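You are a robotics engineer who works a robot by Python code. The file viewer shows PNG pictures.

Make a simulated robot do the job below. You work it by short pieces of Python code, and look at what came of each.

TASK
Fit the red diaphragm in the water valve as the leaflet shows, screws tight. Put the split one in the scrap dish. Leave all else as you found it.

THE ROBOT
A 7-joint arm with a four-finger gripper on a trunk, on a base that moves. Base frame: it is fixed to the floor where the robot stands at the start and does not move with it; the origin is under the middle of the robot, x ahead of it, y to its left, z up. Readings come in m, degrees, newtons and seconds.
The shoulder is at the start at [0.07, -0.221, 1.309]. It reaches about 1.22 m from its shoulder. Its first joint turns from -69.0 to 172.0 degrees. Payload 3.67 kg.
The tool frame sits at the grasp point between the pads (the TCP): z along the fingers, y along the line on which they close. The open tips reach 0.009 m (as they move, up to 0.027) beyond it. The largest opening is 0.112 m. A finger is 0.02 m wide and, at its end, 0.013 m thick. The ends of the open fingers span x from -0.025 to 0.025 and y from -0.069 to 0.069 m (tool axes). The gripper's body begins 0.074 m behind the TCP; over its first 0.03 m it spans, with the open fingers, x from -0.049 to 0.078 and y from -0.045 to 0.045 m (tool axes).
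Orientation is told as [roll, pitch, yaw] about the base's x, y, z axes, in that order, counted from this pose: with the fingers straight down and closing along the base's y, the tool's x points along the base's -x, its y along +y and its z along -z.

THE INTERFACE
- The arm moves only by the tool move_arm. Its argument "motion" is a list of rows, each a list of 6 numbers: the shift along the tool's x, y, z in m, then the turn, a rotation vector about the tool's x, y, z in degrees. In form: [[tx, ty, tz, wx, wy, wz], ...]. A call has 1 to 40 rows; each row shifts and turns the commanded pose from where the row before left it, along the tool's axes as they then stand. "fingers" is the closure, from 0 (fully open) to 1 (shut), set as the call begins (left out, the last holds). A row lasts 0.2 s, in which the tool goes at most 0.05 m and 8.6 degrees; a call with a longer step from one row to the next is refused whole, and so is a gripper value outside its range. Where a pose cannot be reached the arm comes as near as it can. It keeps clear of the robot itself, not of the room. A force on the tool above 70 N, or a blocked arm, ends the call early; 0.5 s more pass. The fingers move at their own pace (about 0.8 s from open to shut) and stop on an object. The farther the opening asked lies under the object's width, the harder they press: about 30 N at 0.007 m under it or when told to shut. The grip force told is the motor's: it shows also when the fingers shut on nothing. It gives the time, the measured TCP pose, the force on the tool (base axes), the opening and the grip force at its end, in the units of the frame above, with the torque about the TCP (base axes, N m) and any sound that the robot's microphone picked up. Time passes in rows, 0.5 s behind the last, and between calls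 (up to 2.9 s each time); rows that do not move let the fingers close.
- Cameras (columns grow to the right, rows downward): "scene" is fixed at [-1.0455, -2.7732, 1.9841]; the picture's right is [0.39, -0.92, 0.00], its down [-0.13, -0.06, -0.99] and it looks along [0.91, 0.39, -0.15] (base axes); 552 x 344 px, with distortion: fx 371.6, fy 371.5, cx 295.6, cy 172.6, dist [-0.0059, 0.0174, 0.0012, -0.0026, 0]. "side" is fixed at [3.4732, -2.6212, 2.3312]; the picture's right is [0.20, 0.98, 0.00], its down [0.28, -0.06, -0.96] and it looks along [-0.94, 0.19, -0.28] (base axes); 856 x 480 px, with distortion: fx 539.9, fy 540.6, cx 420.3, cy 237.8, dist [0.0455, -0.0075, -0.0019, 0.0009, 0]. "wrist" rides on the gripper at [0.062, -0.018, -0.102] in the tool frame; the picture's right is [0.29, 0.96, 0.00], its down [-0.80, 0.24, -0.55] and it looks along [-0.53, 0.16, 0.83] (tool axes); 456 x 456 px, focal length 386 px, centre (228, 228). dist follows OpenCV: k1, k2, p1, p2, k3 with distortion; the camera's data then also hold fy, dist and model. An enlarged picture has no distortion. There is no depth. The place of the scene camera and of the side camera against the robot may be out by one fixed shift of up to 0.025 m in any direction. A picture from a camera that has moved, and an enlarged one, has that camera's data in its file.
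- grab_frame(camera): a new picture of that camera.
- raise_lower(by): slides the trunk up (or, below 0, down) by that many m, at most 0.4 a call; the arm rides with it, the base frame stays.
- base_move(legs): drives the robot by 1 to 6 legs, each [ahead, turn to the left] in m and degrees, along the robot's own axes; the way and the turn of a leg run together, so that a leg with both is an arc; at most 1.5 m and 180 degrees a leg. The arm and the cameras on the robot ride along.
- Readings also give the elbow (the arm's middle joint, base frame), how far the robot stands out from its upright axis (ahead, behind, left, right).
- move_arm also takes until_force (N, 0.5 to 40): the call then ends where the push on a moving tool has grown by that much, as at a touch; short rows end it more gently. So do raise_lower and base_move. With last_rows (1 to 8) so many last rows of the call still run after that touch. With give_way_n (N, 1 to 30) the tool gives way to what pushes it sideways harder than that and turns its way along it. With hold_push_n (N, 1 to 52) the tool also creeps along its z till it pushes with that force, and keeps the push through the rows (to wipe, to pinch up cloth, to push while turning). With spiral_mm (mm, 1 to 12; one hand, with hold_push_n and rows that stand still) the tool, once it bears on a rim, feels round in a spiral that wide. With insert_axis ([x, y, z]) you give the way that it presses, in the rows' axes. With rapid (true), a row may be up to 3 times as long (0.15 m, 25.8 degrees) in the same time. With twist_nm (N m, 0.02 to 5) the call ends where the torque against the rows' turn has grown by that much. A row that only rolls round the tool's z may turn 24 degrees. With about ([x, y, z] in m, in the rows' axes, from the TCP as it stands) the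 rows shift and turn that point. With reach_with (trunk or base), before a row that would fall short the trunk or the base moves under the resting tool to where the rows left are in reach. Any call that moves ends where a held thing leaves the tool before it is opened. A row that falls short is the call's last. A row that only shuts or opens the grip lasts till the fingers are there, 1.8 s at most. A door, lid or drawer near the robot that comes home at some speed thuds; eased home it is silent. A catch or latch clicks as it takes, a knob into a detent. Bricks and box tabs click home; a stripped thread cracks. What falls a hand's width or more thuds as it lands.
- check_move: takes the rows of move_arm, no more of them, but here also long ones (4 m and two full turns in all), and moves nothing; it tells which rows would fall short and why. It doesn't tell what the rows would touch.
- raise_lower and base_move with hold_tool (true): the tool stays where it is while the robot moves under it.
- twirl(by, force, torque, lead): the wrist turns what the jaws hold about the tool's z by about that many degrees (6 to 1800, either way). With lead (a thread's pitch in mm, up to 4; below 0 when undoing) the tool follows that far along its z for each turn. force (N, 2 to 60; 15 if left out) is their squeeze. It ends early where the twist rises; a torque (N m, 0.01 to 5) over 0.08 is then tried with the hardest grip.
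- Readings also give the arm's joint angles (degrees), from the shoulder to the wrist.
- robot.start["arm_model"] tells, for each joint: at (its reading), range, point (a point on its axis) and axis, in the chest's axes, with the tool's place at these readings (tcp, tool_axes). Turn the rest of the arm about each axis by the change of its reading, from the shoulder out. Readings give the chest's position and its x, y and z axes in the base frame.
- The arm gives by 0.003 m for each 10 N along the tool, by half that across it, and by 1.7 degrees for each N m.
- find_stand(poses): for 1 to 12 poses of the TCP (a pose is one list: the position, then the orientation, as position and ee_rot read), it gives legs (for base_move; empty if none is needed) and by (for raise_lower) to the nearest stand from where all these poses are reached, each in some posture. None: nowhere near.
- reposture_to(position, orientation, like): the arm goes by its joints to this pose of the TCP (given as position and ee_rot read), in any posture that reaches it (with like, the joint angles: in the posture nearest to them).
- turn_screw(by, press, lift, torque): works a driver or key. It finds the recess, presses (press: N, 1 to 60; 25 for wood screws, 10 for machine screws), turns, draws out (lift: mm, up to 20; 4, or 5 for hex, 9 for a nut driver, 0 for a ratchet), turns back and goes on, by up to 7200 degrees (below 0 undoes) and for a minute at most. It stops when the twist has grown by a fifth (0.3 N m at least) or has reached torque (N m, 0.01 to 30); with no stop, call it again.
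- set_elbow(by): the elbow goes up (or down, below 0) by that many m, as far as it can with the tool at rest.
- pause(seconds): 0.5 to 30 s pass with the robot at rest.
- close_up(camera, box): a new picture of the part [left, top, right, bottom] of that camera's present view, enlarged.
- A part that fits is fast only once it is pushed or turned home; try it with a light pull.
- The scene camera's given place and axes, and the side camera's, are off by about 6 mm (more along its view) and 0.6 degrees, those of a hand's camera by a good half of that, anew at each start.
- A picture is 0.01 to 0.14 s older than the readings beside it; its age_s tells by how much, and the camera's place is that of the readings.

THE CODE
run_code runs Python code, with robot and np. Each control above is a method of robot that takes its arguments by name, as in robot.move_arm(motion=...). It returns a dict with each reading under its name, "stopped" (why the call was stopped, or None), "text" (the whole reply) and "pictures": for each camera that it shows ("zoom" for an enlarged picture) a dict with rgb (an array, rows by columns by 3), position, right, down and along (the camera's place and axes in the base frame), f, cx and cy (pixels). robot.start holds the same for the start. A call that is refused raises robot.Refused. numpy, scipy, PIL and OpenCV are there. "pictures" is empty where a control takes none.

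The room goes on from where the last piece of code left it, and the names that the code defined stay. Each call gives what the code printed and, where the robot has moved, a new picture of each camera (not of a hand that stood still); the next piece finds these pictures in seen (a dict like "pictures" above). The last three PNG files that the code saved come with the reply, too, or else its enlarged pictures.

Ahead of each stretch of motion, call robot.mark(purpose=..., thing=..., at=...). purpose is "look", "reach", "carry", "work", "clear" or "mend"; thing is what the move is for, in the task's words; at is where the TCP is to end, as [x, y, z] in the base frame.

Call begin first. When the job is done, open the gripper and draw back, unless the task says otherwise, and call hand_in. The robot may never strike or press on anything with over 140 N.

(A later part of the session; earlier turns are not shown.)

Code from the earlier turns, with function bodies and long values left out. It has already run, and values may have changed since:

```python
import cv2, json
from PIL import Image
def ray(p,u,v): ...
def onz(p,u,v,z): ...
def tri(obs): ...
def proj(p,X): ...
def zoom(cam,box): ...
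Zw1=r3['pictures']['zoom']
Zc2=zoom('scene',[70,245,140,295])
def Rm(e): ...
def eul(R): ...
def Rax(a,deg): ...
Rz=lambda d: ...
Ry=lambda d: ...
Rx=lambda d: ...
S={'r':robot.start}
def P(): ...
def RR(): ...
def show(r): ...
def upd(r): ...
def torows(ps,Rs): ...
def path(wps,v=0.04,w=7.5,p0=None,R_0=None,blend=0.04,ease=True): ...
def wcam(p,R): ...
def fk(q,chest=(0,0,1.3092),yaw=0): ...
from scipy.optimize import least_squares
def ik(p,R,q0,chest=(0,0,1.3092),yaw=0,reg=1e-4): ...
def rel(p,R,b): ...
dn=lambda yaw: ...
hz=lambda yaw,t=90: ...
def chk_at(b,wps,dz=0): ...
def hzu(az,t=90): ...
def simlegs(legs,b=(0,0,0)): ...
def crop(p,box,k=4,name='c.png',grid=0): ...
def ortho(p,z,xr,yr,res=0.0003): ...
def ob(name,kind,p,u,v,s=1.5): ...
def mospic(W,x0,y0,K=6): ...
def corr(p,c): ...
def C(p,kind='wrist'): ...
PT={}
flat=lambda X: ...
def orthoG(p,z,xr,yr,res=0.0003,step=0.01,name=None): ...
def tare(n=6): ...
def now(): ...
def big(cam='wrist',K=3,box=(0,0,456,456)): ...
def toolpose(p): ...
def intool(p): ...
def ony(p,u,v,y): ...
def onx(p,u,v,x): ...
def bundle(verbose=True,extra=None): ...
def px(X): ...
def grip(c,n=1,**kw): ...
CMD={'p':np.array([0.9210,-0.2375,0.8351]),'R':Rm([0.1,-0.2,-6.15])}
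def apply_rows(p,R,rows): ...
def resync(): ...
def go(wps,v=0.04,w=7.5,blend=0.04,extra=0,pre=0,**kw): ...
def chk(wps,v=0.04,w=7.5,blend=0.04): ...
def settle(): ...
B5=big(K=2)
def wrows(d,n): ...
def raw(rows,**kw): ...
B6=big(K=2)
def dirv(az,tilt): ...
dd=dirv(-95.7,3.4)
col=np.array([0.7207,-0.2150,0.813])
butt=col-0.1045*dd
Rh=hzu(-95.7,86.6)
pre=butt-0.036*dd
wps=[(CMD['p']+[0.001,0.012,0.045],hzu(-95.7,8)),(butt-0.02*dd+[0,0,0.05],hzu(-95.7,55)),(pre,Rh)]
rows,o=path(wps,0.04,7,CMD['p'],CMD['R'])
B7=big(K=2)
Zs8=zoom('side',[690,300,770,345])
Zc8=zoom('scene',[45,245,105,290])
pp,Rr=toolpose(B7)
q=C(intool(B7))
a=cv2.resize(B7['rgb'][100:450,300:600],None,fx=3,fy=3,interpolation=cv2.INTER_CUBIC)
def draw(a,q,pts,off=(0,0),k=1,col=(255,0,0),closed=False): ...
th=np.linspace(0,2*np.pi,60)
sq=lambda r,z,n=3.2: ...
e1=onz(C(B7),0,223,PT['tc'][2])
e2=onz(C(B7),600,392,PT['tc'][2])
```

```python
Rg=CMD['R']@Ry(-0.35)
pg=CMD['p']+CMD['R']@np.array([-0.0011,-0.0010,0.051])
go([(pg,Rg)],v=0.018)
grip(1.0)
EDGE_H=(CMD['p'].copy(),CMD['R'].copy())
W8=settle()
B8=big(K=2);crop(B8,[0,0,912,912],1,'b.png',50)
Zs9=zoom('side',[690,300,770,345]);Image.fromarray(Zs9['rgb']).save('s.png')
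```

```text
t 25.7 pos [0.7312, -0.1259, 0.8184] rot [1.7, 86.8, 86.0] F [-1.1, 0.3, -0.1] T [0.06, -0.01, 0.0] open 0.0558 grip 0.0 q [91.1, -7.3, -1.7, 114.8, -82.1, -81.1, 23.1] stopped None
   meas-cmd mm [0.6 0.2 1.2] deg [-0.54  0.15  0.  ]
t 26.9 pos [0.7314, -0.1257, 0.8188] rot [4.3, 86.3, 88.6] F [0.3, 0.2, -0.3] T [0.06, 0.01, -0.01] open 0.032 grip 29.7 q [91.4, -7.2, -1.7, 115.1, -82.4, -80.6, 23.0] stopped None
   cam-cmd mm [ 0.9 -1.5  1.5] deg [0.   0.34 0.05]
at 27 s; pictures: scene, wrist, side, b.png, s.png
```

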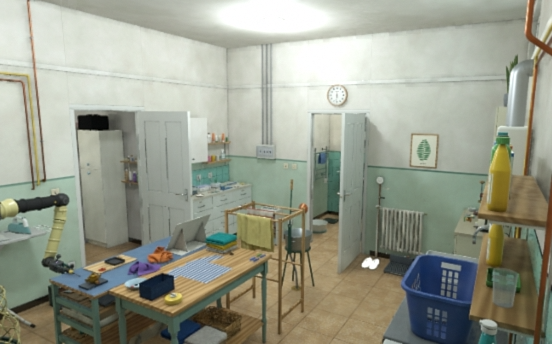

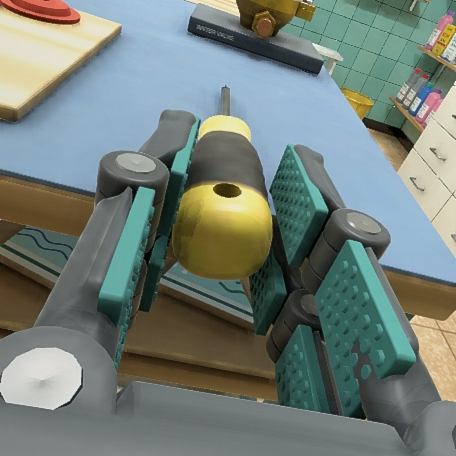

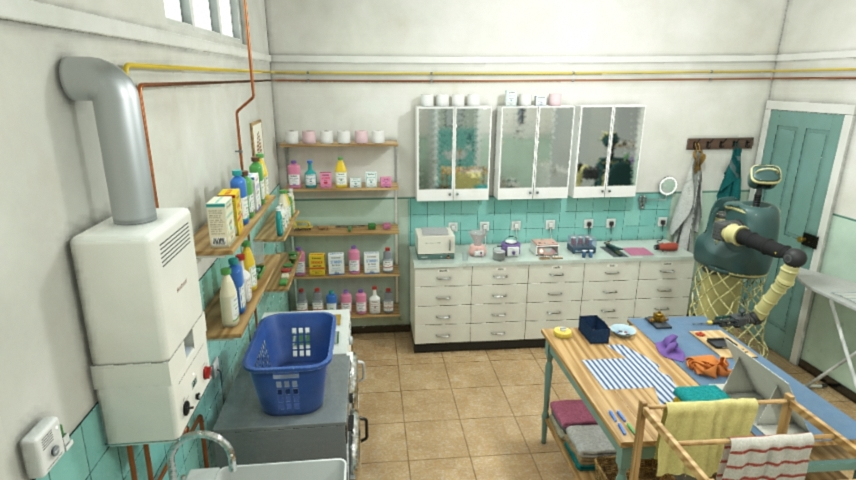

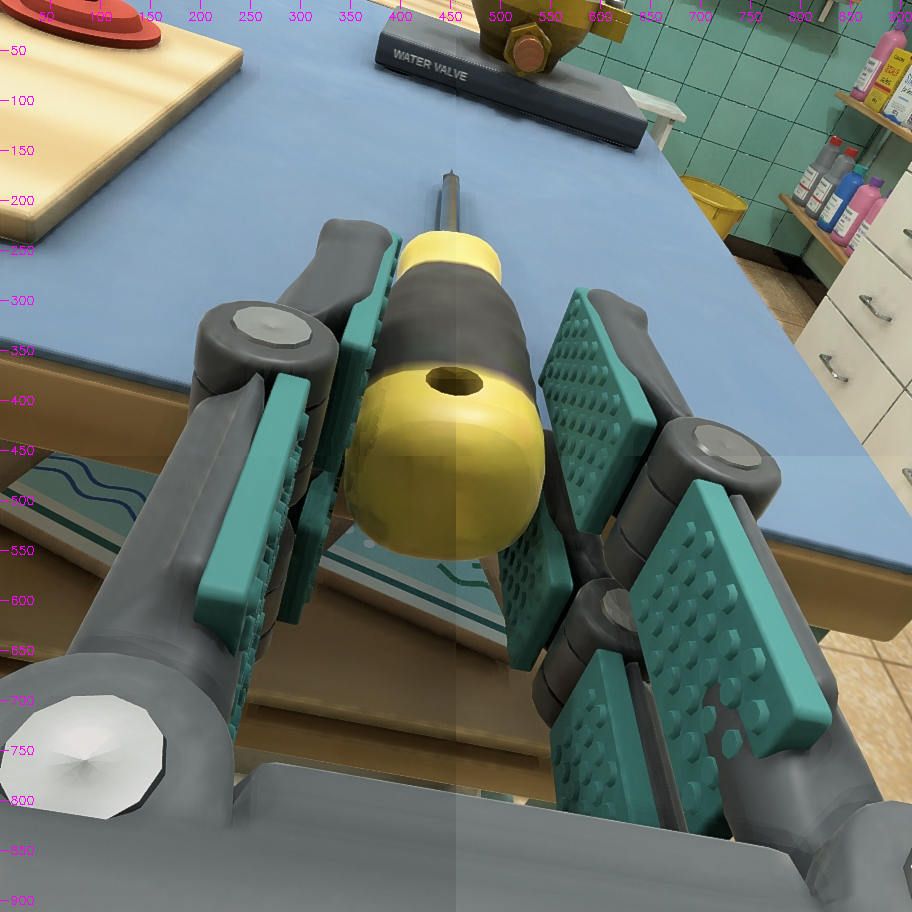

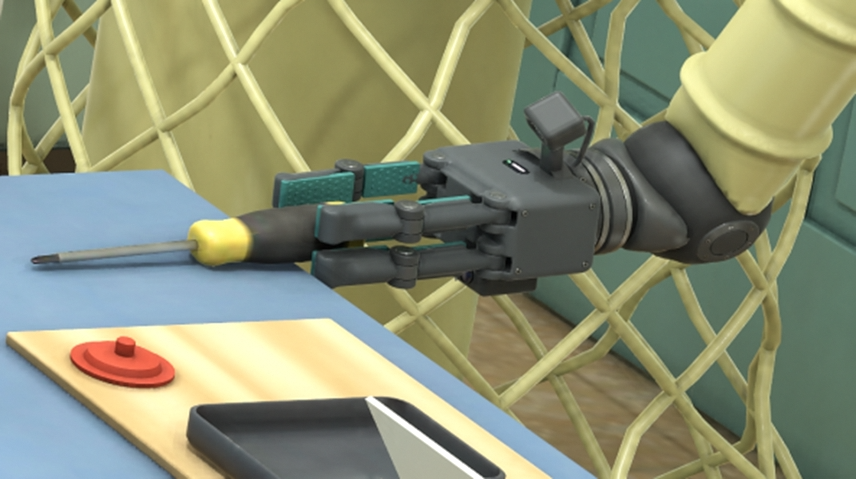

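```python
pp,Rr=toolpose(B8);TIP=Rr.T@(PT['tip1']-pp);print(TIP, onx(C(intool(B8)),451,172,0))
def path_off(wps,off,v=0.035,w=7,blend=0.04):
    off=np.array(off);rows,o=path(wps,v,w,CMD['p']+CMD['R']@off,CMD['R'],blend)
    ps=[p-R@off for p,R in o];Rs=[R for p,R in o];return torows(ps,Rs),o
TIP=np.array([0,0,0.1925])
t0=CMD['p']+CMD['R']@TIP
wps=[(t0+[0,-0.005,0.045],hzu(-95.7,84)),(np.array([0.705,-0.46,0.915]),hzu(-95.7,20)),(PT['sB']+[0,0,0.018],dn(84.3))]
rows,o=path_off(wps,TIP);print(len(rows),max(np.linalg.norm(r[:3]) for r in rows),robot.check_move(motion=rows)['text'])
print(np.array([np.r_[p,p-R@TIP] for p,R in o]).round(3))
```

```text
[-0.00080972  0.00159065  0.19133466] [ 0.00000000e+00 -7.20249846e-05  1.89094866e-01]
15 0.04299220010590055 every row is in reach
[[ 0.711 -0.317  0.805  0.731 -0.126  0.817]
 [ 0.711 -0.319  0.821  0.731 -0.128  0.836]
 [ 0.711 -0.327  0.843  0.73  -0.138  0.871]
 [ 0.711 -0.339  0.857  0.729 -0.152  0.902]
 [ 0.71  -0.353  0.864  0.728 -0.173  0.931]
 [ 0.709 -0.367  0.871  0.726 -0.196  0.958]
 [ 0.709 -0.381  0.878  0.725 -0.222  0.984]
 [ 0.708 -0.396  0.885  0.723 -0.249  1.009]
 [ 0.707 -0.41   0.891  0.72  -0.279  1.032]
 [ 0.707 -0.424  0.898  0.718 -0.31   1.053]
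 [ 0.706 -0.439  0.905  0.716 -0.343  1.072]
 [ 0.705 -0.454  0.909  0.713 -0.378  1.086]
 [ 0.705 -0.471  0.907  0.71  -0.416  1.091]
 [ 0.704 -0.49   0.898  0.707 -0.457  1.088]
 [ 0.704 -0.51   0.887  0.705 -0.499  1.079]
 [ 0.703 -0.52   0.881  0.703 -0.52   1.074]]
at 27 s; pictures: scene, wrist, side
```

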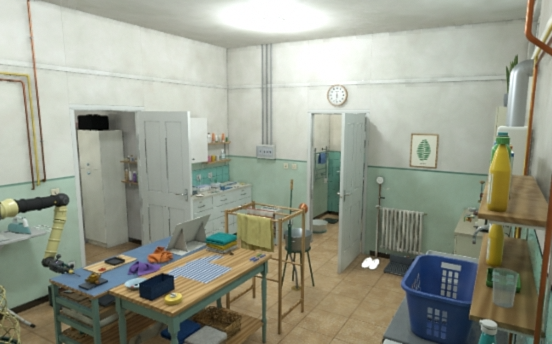

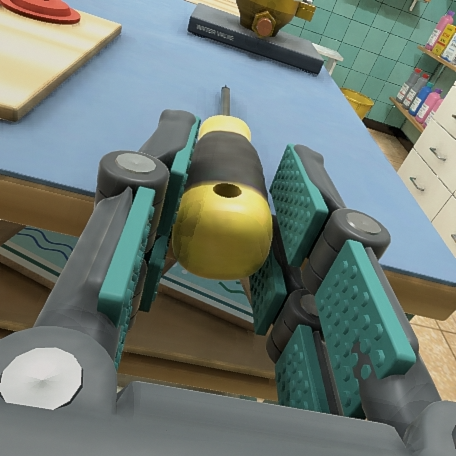

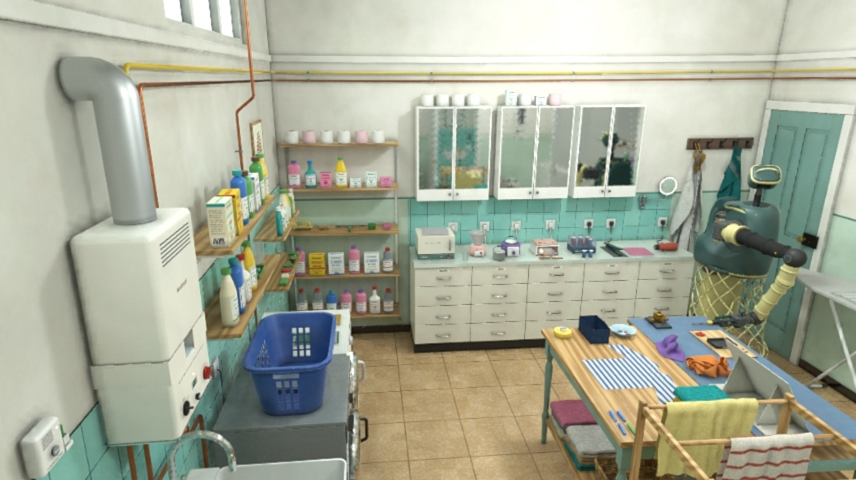

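```python
robot.mark(purpose='carry',thing='screwdriver',at=(PT['sB']+[0,0,0.199]).tolist())
r=raw(rows+[[0.]*6]);print(r['text']);W9=settle()
Zw9=zoom('wrist',[190,40,266,116]);Zw9b=zoom('wrist',[180,20,332,172])
Zs10=zoom('side',[635,295,695,335]);Zc10=zoom('scene',[75,255,125,290])
def sheet(pics,name='sheet.png',grid=50):
    ims=[]
    for p in pics:
        a=p['rgb'].copy()
        for x in range(grid,a.shape[1],grid): cv2.line(a,(x,0),(x,6),(255,0,255),1);cv2.putText(a,str(x),(x-12,18),0,0.38,(255,0,255),1)
        for y in range(grid,a.shape[0],grid): cv2.line(a,(0,y),(6,y),(255,0,255),1);cv2.putText(a,str(y),(8,y+4),0,0.38,(255,0,255),1)
        ims.append(a)
    h=max(a.shape[0] for a in ims)
    Image.fromarray(np.hstack([np.pad(a,((0,h-a.shape[0]),(0,0),(0,0))) for a in ims])).save(name)
crop(Zw9,[0,0,456,456],2,'a.png',20);Image.fromarray(Zs10['rgb']).save('s.png');Image.fromarray(Zc10['rgb']).save('s2.png')
```

```text
t 31.9 pos [0.7039, -0.5151, 1.0744] rot [0.1, 0.3, 84.5] F [0.3, -0.4, -0.9] T [0.04, 0.01, 0.02] open 0.032 grip 29.5 q [169.9, 43.5, -49.3, 104.7, -30.7, -37.7, -121.8] stopped None
   meas-cmd mm [0.6 5.  0.6]
t: 31.9
position: [0.7039, -0.5151, 1.0744]
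ee_rot: [0.1, 0.3, 84.5]
ft_force: [0.3, -0.4, -0.9]
torque: [0.04, 0.01, 0.02]
opening: 0.032
gripper_force: 29.5
joint angles: [169.9, 43.5, -49.3, 104.7, -30.7, -37.7, -121.8]
elbow: [0.4625, -0.3062, 1.658]
joints allow a turn about the tool's z of: [360.0, -50.0]
trunk travel left (down, up): [-0.756, 0.084]
robot x, y, heading: [0.3344, 0.2992, -1.9]
stands out: [0.477, 0.28, 0.3, 0.89]
chest position: [0.3305, 0.3016, 1.3075]
chest axes: [[0.9993, -0.0384, -0.0002], [0.0384, 0.9993, 0.0005], [0.0002, -0.0005, 1.0]]
   cam-cmd mm [2.4 3.5 0.4] deg [-0.45  0.05  0.14]
at 32 s; pictures: scene, wrist, side, a.png, s.png, s2.png
```

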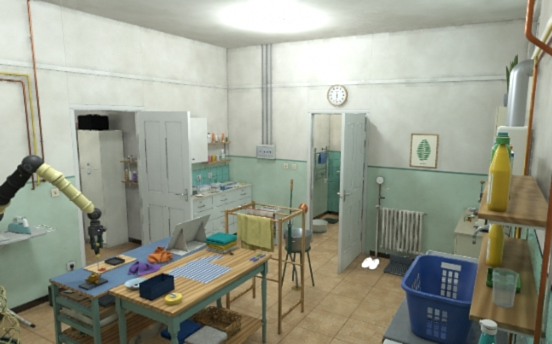

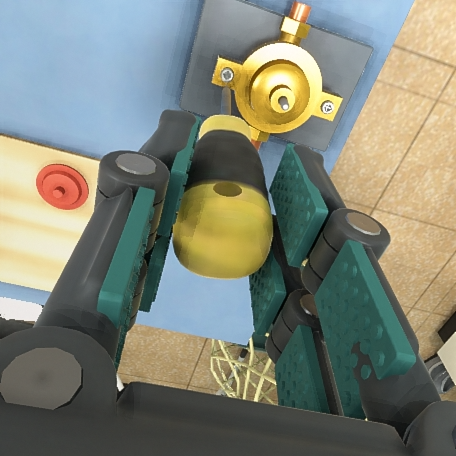

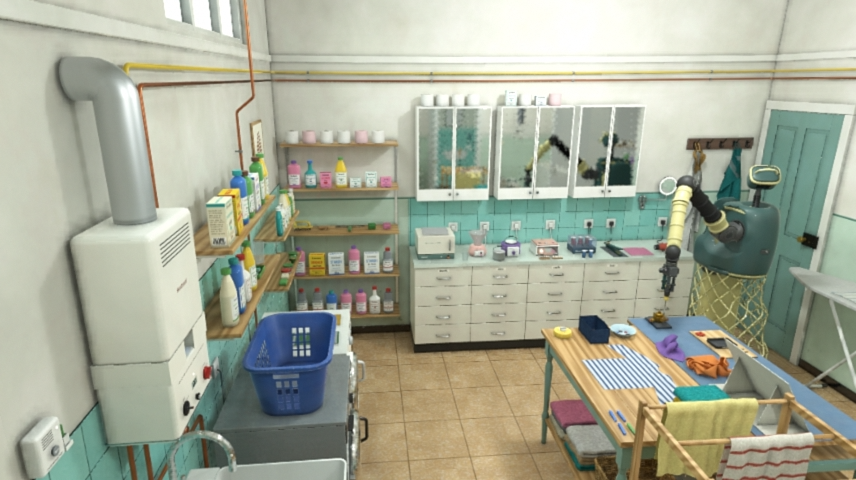

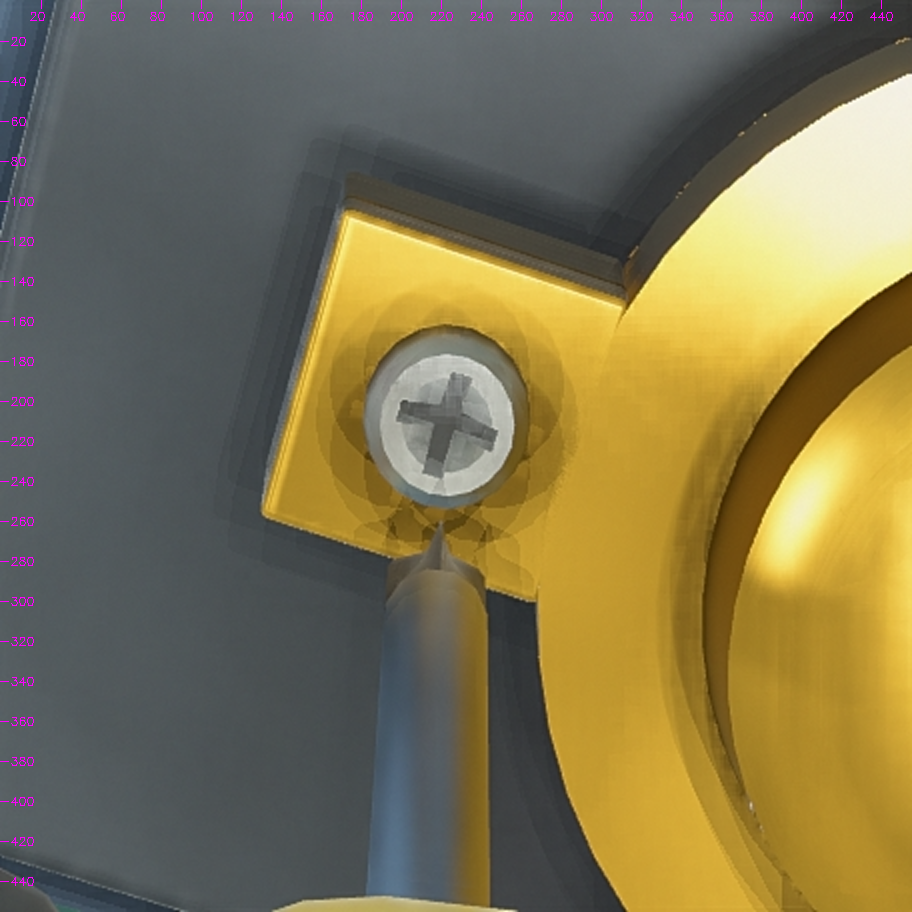

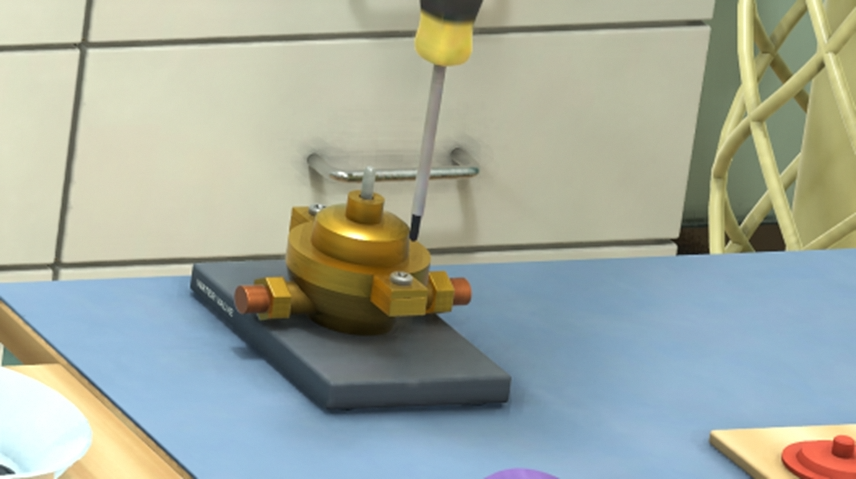

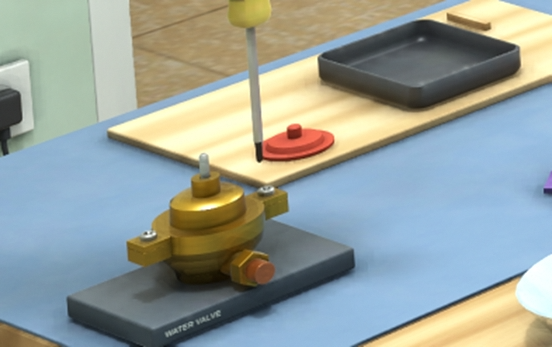

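```python
print(r['text'][-300:])
B9=big(K=3,box=(152,0,456,152));crop(B9,[0,0,912,456],2,'a.png',20)
crop(Zs10,[370,190,450,320],8,'s.png',10);crop(Zc10,[235,125,295,215],10,'s2.png',10)
```

```text
urn about the tool's z of: [360.0, -50.0]
trunk travel left (down, up): [-0.756, 0.084]
robot x, y, heading: [0.3344, 0.2992, -1.9]
stands out: [0.477, 0.28, 0.3, 0.89]
chest position: [0.3305, 0.3016, 1.3075]
chest axes: [[0.9993, -0.0384, -0.0002], [0.0384, 0.9993, 0.0005], [0.0002, -0.0005, 1.0]]
at 32 s; pictures: a.png, s.png, s2.png
```

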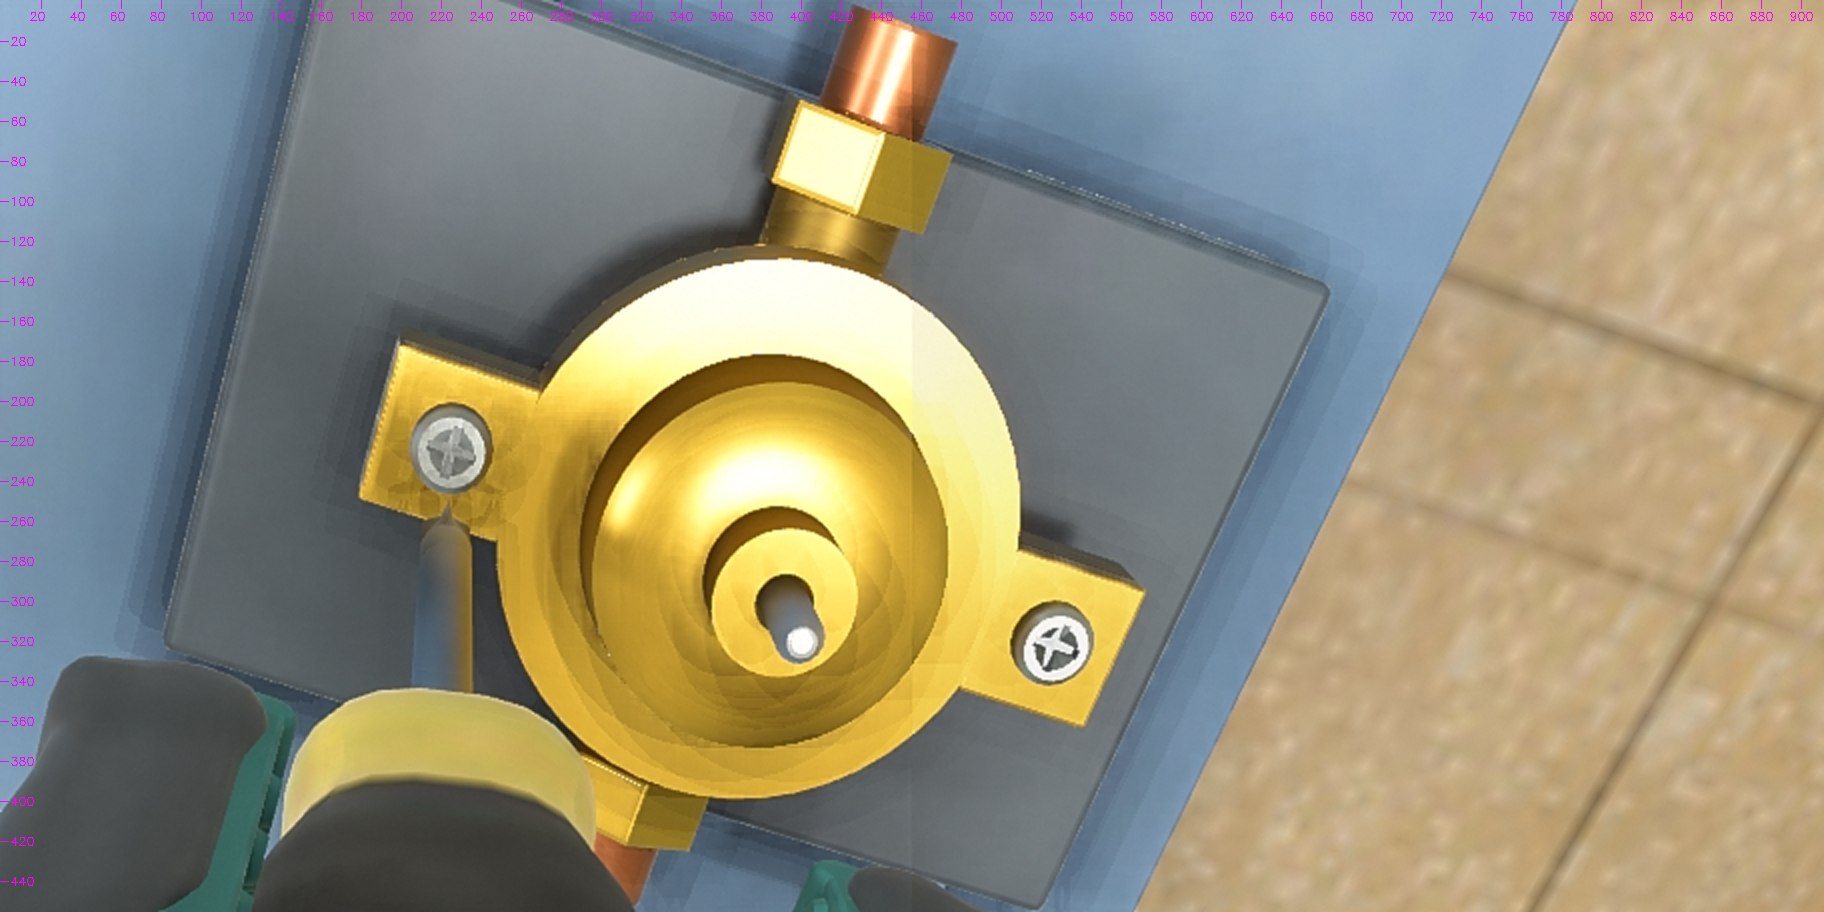

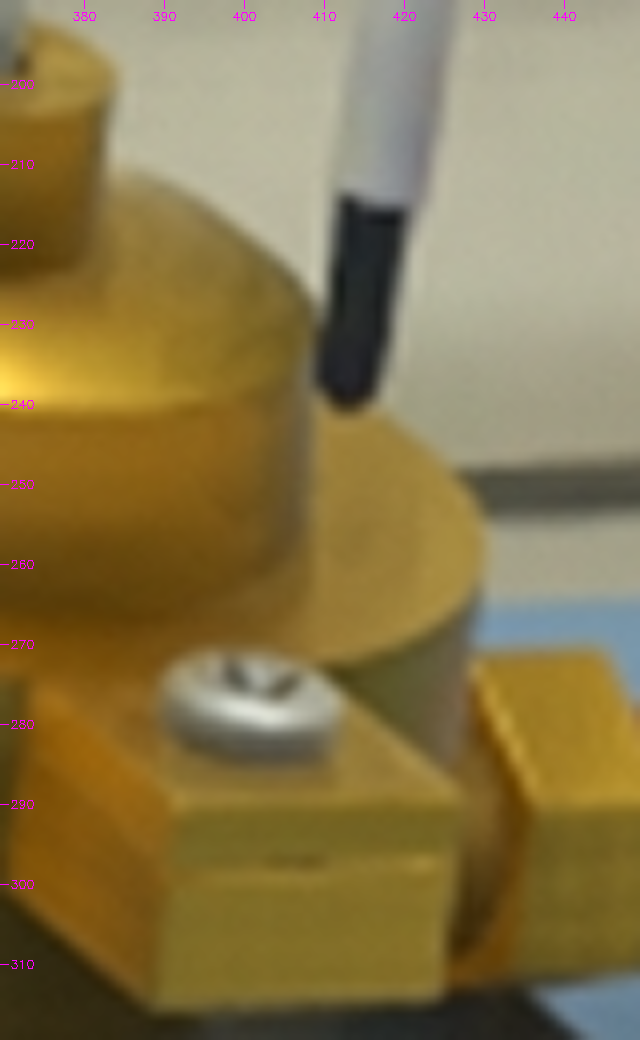

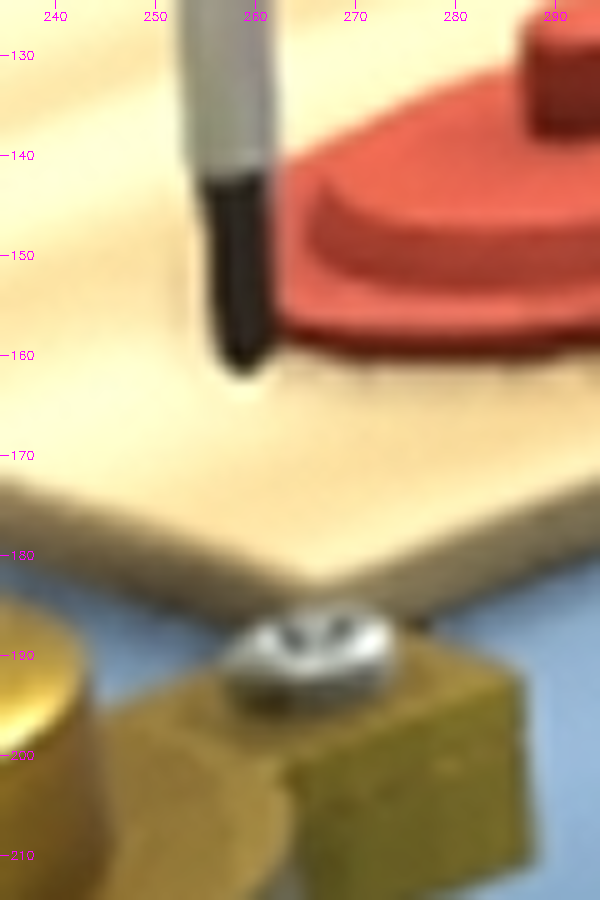

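```python
ob('sB','wrist',Zw9,222.5,211,1.5);ob('sA','wrist',B9,527.5,323.5,1.5);ob('pin','wrist',B9,400,320,1.5)
ob('pl_mm','wrist',B9,664,143,3);ob('pl_pp','wrist',B9,82,322,3);ob('pl_mp','wrist',B9,518,453,3);ob('red','wrist',W9,57.5,193,1)
ob('sB','side',Zs10,402,274.2,1);ob('sB','scene',Zc10,266,187.8,1)
bundle(['sA','sB','red','pin','pl_pp','pl_mp','pl_mm'],flat)
def reloff(views,X0):
    """views: (corrected cam, pixel of A, pixel of B); B lies at X0; returns A-B"""
    def f(d): return np.concatenate([(proj(q,X0+d)-proj(q,X0)-(np.array(a)-b))*np.linalg.norm(X0-q['position'])/q['f'] for q,a,b in views])*1e3
    s=least_squares(f,np.zeros(3),x_scale=1e-3);return s.x,s.fun.round(2)
print(reloff([(C(Zs10,'side'),(412.8,240.8),np.array((402,274.2))),(C(Zc10,'scene'),(259,162),np.array((266,187.8)))],PT['sB']))
d,_=reloff([(C(Zs10,'side'),(412.8,240.8),np.array((402,274.2))),(C(Zc10,'scene'),(259,162),np.array((266,187.8)))],PT['sB'])
q=C(Zw9);print('tip in wrist',proj(q,PT['sB']+d)-proj(q,PT['sB'])+[222.5,211]);pp,Rr=toolpose(Zw9);print('tip tool',Rr.T@(PT['sB']+d-pp),'screw tool',Rr.T@(PT['sB']-pp))
q=C(intool(Zw9));print([proj(q,[0,0,z]).round(1) for z in(0.1915,0.18,0.13)])
```

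```text
resid b0 scene [5.  1.7]
  resid pl_pm wrist [-1.9 -2.7]
  resid pl_mm wrist [ 1.1 10.1]
  resid b1 wrist [-2.6 -5.6]
  resid shaft1 scene [-7.7 -0.6]
  resid pl_mp wrist [1.7 8.2]
cost 42.3 wrist [ 0.  -3.2 -4.8] [0.01 0.16 0.3 ] sd [0.4 0.6 0.6] [0.08 0.07 0.08] pad [0.0236 0.0236]
pin [ 0.662  -0.5158  0.9047] [0.6 0.6 1. ]
pl_mm [ 0.5815 -0.5571  0.8148] [1.  0.7 1.1]
pl_mp [ 0.5917 -0.4586  0.814 ] [1.  1.1 1.4]
pl_pp [ 0.7399 -0.4747  0.8159] [0.6 0.6 0.8]
red [ 0.8527 -0.365   0.8254] [0.7 0.6 1. ]
sA [ 0.6187 -0.5113  0.8628] [0.6 0.6 0.7]
sB [ 0.7045 -0.5203  0.8629] [0.4 0.4 0.7]
(array([-0.00065635,  0.00421706,  0.01876828]), array([ 0.15, -0.29,  0.14,  0.27]))
tip in wrist [222.22261281 280.1159069 ]
tip tool [-0.00192692  0.00189695  0.19255098] screw tool [0.00205719 0.000832   0.21135139]
[array([213.6, 265. ]), array([213.6, 288.6]), array([213.7, 413.7])]
at 32 s; pictures: none, as the robot has not moved
```

```python
TIP=np.array([-0.0016,0.0014,0.1925])
go([(CMD['p']+[0.0003,-0.0042,-0.0125],CMD['R'])],v=0.008,extra=1)
def look3(sbox=[645,300,675,325],cbox=[85,268,110,288],wbox=[190,40,266,116]):
    w=zoom('wrist',wbox);s=zoom('side',sbox);c=zoom('scene',cbox);sheet([w,s,c]);return w,s,c
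settle();w_,s_,c_=look3()
```

```text
t 33.6 pos [0.7032, -0.5205, 1.0623] rot [0.1, 0.2, 84.5] F [-0.1, -0.7, -1.0] T [0.01, 0.0, 0.0] open 0.032 grip 29.6 q [166.6, 43.1, -49.5, 104.1, -26.2, -35.9, -125.6] stopped None
   meas-cmd mm [-0.4  3.8  1. ] deg [-0.19  0.12  0.2 ]
   cam-cmd mm [ 0.4  4.5 -0.1] deg [-0.29  0.06  0.17]
at 34 s; pictures: scene, wrist, side, sheet.png
```

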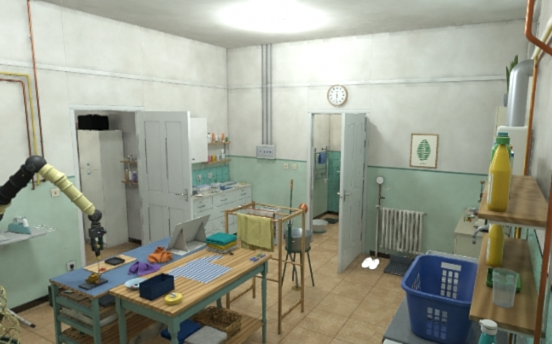

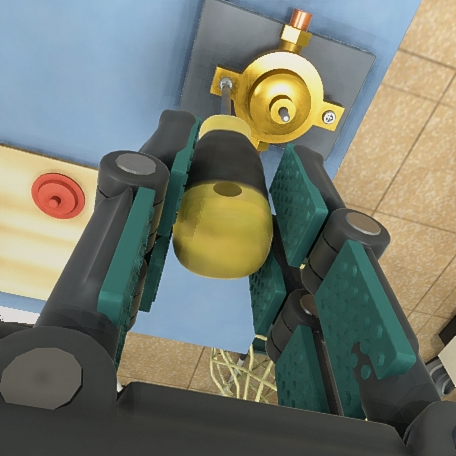

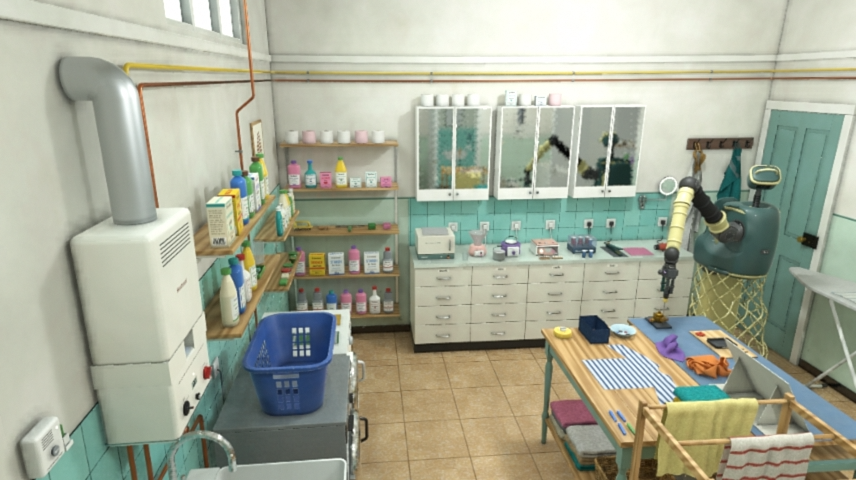

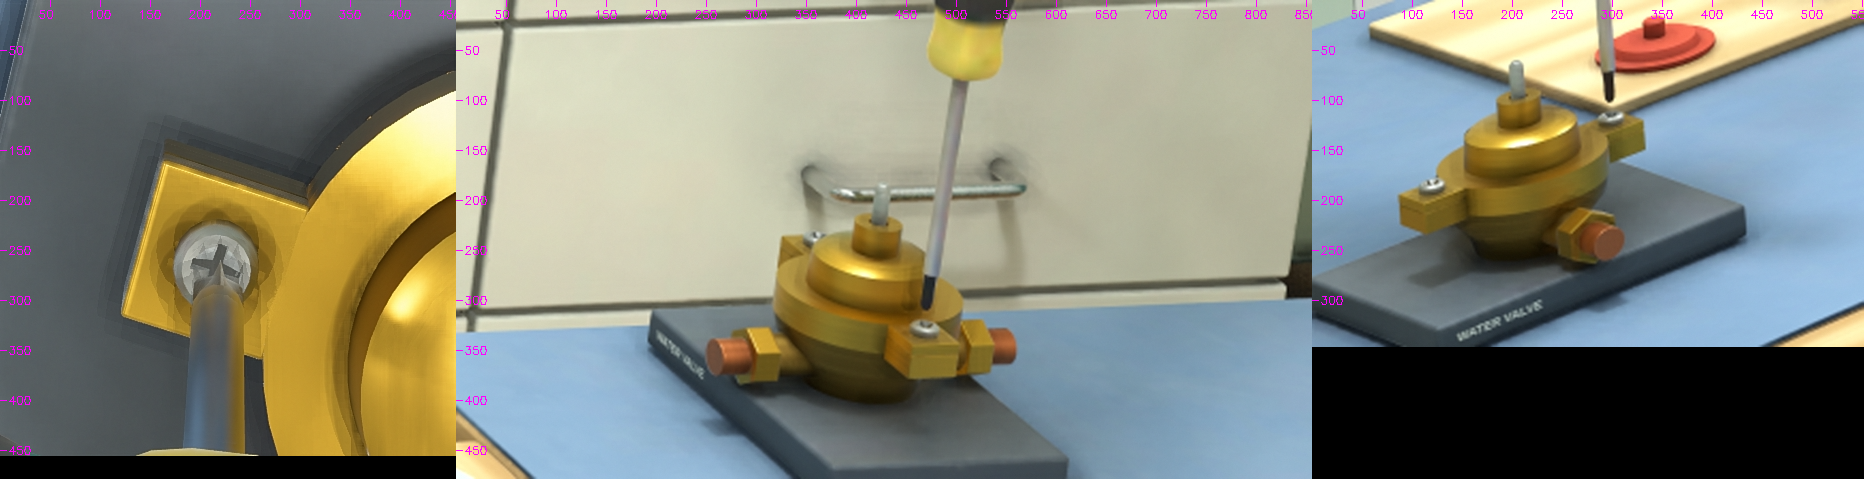

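```python
S0=(P().copy(),RR().copy());PRE_B=(w_,s_,c_)
robot.mark(purpose='work',thing='screw',at=P().tolist())
r=upd(robot.turn_screw(by=-2400,press=10,lift=4));print(r['text'])
w_,s_,c_=look3()
```

```text
t 96.5 pos [0.6995, -0.5139, 1.0522] rot [-0.8, 1.2, -122.4] F [1.0, -0.9, -0.4] T [0.02, -0.02, 0.01] open 0.032 grip 29.0 q [132.0, 23.4, -61.0, 104.2, 48.7, -44.8, 22.0] stopped the bit has found no recess
t: 96.5
position: [0.6995, -0.5139, 1.0522]
ee_rot: [-0.8, 1.2, -122.4]
ft_force: [1.0, -0.9, -0.4]
mean force: [0.08, 0.22, 0.46]
torque: [0.02, -0.02, 0.01]
opening: 0.032
gripper_force: 29.0
joint angles: [132.0, 23.4, -61.0, 104.2, 48.7, -44.8, 22.0]
elbow: [0.7391, -0.1707, 1.606]
trunk travel left (down, up): [-0.757, 0.083]
robot x, y, heading: [0.3344, 0.2992, -1.9]
stands out: [0.512, 0.28, 0.3, 0.868]
chest position: [0.33, 0.2993, 1.3088]
chest axes: [[0.9993, -0.0384, 0.0002], [0.0384, 0.9993, 0.0012], [-0.0003, -0.0012, 1.0]]
turned: 0.0
stopped: the bit has found no recess
at 97 s; pictures: scene, wrist, side, sheet.png
```

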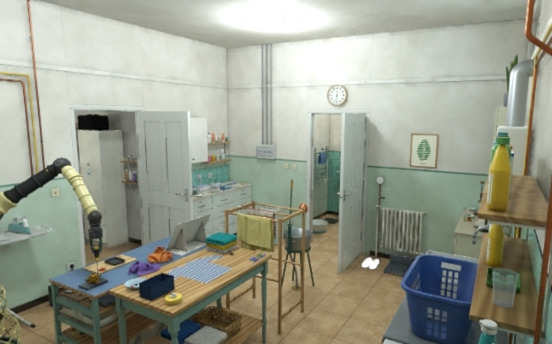

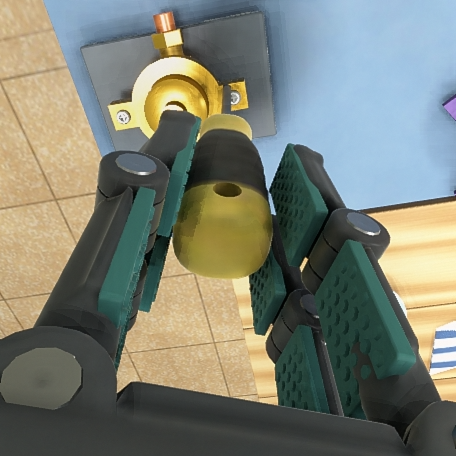

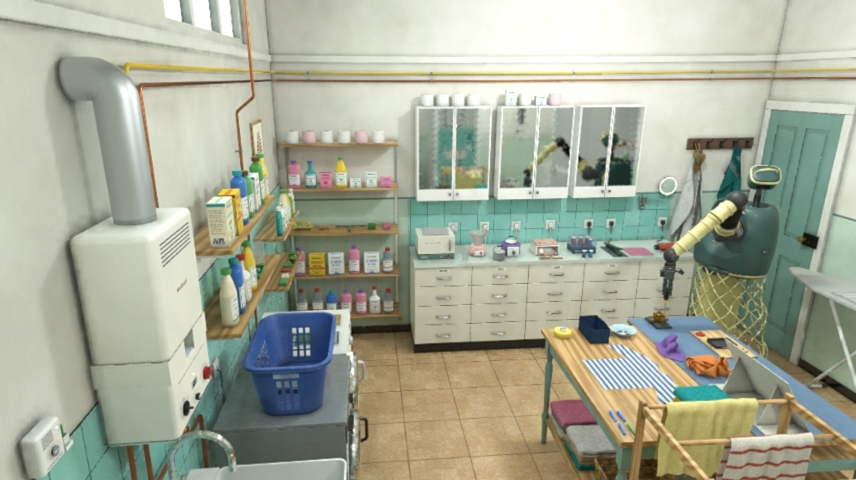

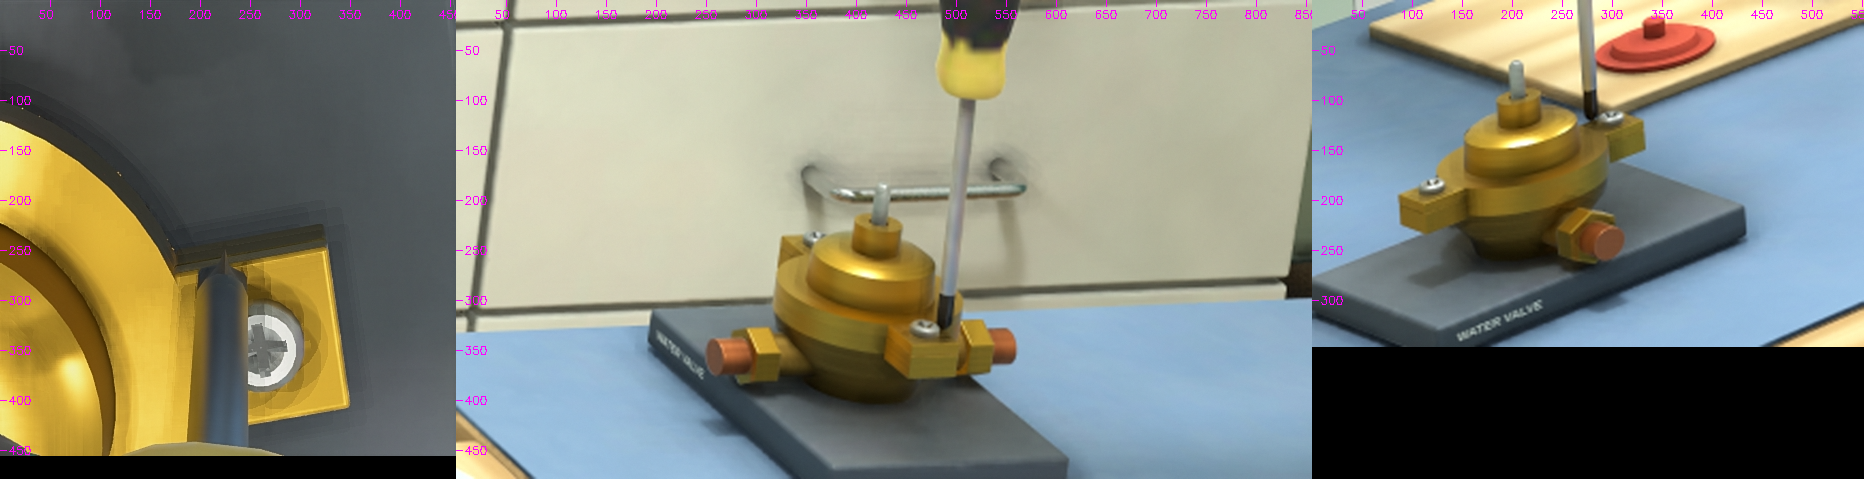

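```python
resync();W10=settle()
wA,sA_,cA=w_,s_,c_
crop(wA,[170,220,330,420],5,'a.png',10);crop(sA_,[440,280,520,360],10,'s.png',10);crop(cA,[255,80,325,140],12,'s2.png',10)
```

```text
cam-cmd mm [ 0.  -1.6 -0.9] deg [-0.05  0.03 -0.05]
at 97 s; pictures: a.png, s.png, s2.png
```

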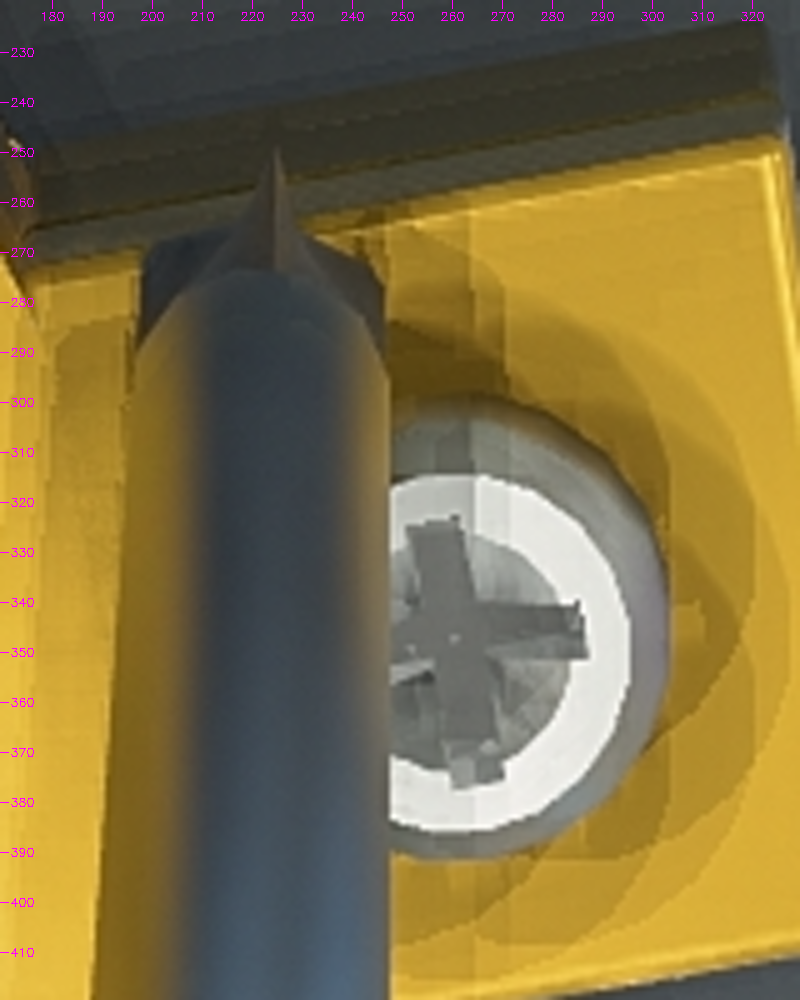

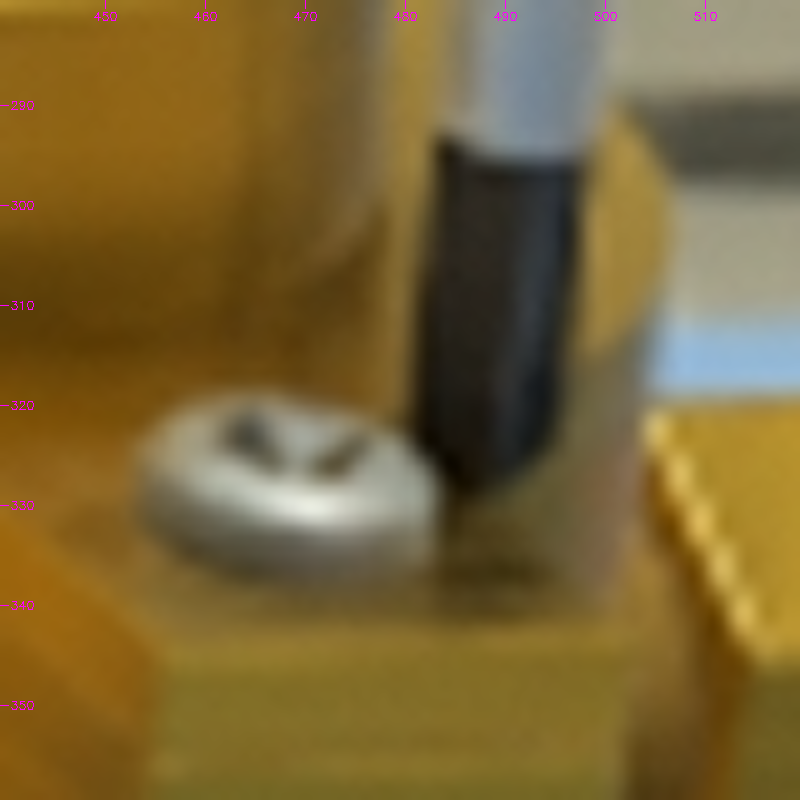

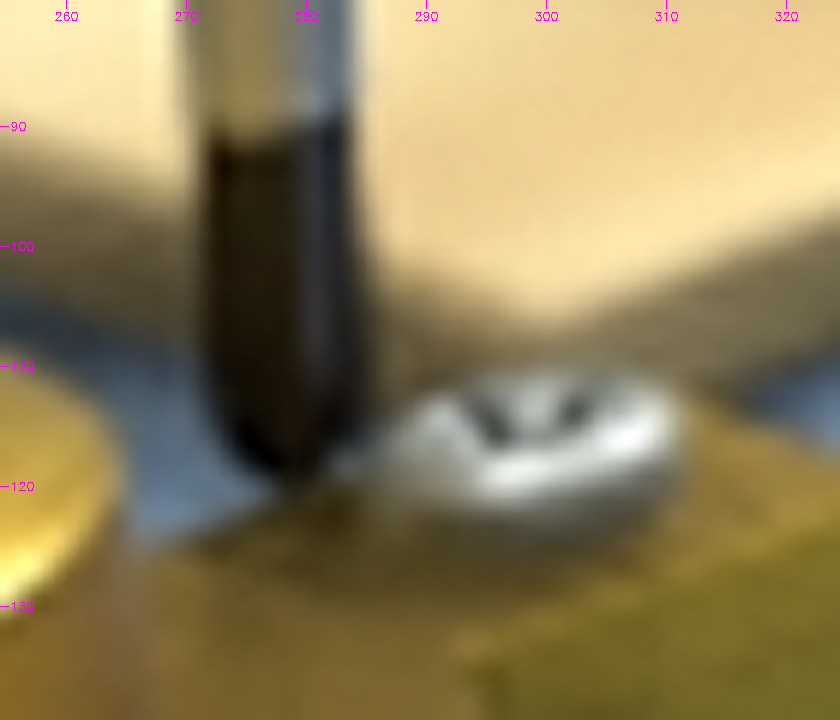

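```python
d,res_=reloff([(C(sA_,'side'),(486.5,329),np.array((468.7,323.3))),(C(cA,'scene'),(278.7,120),np.array((298.5,114.3)))],PT['sB']);print(d,res_)
q=C(wA);pp,Rr=toolpose(wA)
sw=onz(q,259.7,350,PT['sB'][2]);print('screw by wrist',sw,'tip tool',Rr.T@(sw+d-pp))
def ontz(q,u,v,z):
    o,dd_=ray(q,u,v);return o+dd_*(z-o[2])/dd_[2]
qt=C(intool(wA))
for z in(0.189,0.1905):
    a,b,c=[ontz(qt,u,v,z) for u,v in[(224.7,249),(197.8,268.5),(246.4,274.5)]]
    m=(b+c)/2;print(z,'centre',m.round(4),'r',np.linalg.norm(a-m).round(4),np.linalg.norm(b-m).round(4),'wing az',np.degrees(np.arctan2(*(a-m)[1::-1])),np.degrees(np.arctan2(*(c-b)[1::-1]))-90)
a,b=[onz(q,u,v,PT['sB'][2]) for u,v in[(256.3,323.5),(265,376.5)]];print('cross az',np.degrees(np.arctan2(*(a-b)[1::-1])),np.linalg.norm(a-b))
a,b=[onz(q,u,v,PT['sB'][2]-0.004) for u,v in[(176,272),(327,248)]];print('ear az',np.degrees(np.arctan2(*(a-b)[1::-1])))
ob('sB','wrist',wA,259.7,350,1.5);ob('sA','wrist',W10,123.3,117.5,0.7)
bundle(['sA','sB','pin'],flat)
for ab in(None,[0,0.002,0.19]):
    for row in([0,0,0,0,0,24],[0.0005,0,0,0,0,24],[0,0,0.0005,0,0,24]):
        try: print(ab,row,robot.check_move(motion=[row],**({'about':ab} if ab else {}))['text'][:150])
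        except Exception as e: print(ab,row,'EXC',str(e)[:200])
```

```text
[-0.0023779   0.01038988 -0.00411703] [ 0.21 -0.39  0.2   0.37]
screw by wrist [ 0.7022128  -0.52153573  0.8628839 ] tip tool [6.99009955e-08 6.43253790e-04 1.92616675e-01]
0.189 centre [1.00e-04 1.00e-03 1.89e-01] r 0.0027 0.003 wing az -9.692644615720607 -9.703141447707196
0.1905 centre [-0.0002  0.0012  0.1905] r 0.0027 0.003 wing az -9.692644615720745 -9.703141447707026
cross az 84.08430875104968 0.006537364706746201
ear az 172.7921235313829
  resid pin wrist [-3.  -2.2]
  resid sB wrist [-4.3  0.6]
  resid b0 scene [5.1 1.7]
  resid pl_pm wrist [-2.2 -2.9]
  resid pl_mm wrist [0.4 9.6]
  resid shaft1 scene [-7.1 -0.7]
  resid pl_mp wrist [-3.7  3. ]
  resid pl_mp wrist [1.1 7.8]
  resid sB wrist [4.9 4.5]
  resid red wrist [0.6 1.8]
  resid sB wrist [ 7.3 -7.1]
cost 48.3 wrist [ 0.1 -3.2 -5.2] [0.03 0.19 0.36] sd [0.4 0.5 0.6] [0.08 0.07 0.07] pad [0.0237 0.0239]
pin [ 0.6617 -0.5162  0.9051] [0.6 0.6 1. ]
sA [ 0.6181 -0.5117  0.8633] [0.5 0.4 0.7]
sB [ 0.7037 -0.5206  0.8633] [0.3 0.4 0.7]
None [0, 0, 0, 0, 0, 24] every row is in reach
None [0.0005, 0, 0, 0, 0, 24] every row is in reach
None [0, 0, 0.0005, 0, 0, 24] every row is in reach
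[0, 0.002, 0.19] [0, 0, 0, 0, 0, 24] every row is in reach
[0, 0.002, 0.19] [0.0005, 0, 0, 0, 0, 24] every row is in reach
[0, 0.002, 0.19] [0, 0, 0.0005, 0, 0, 24] every row is in reach
at 97 s; pictures: scene, wrist, side
```

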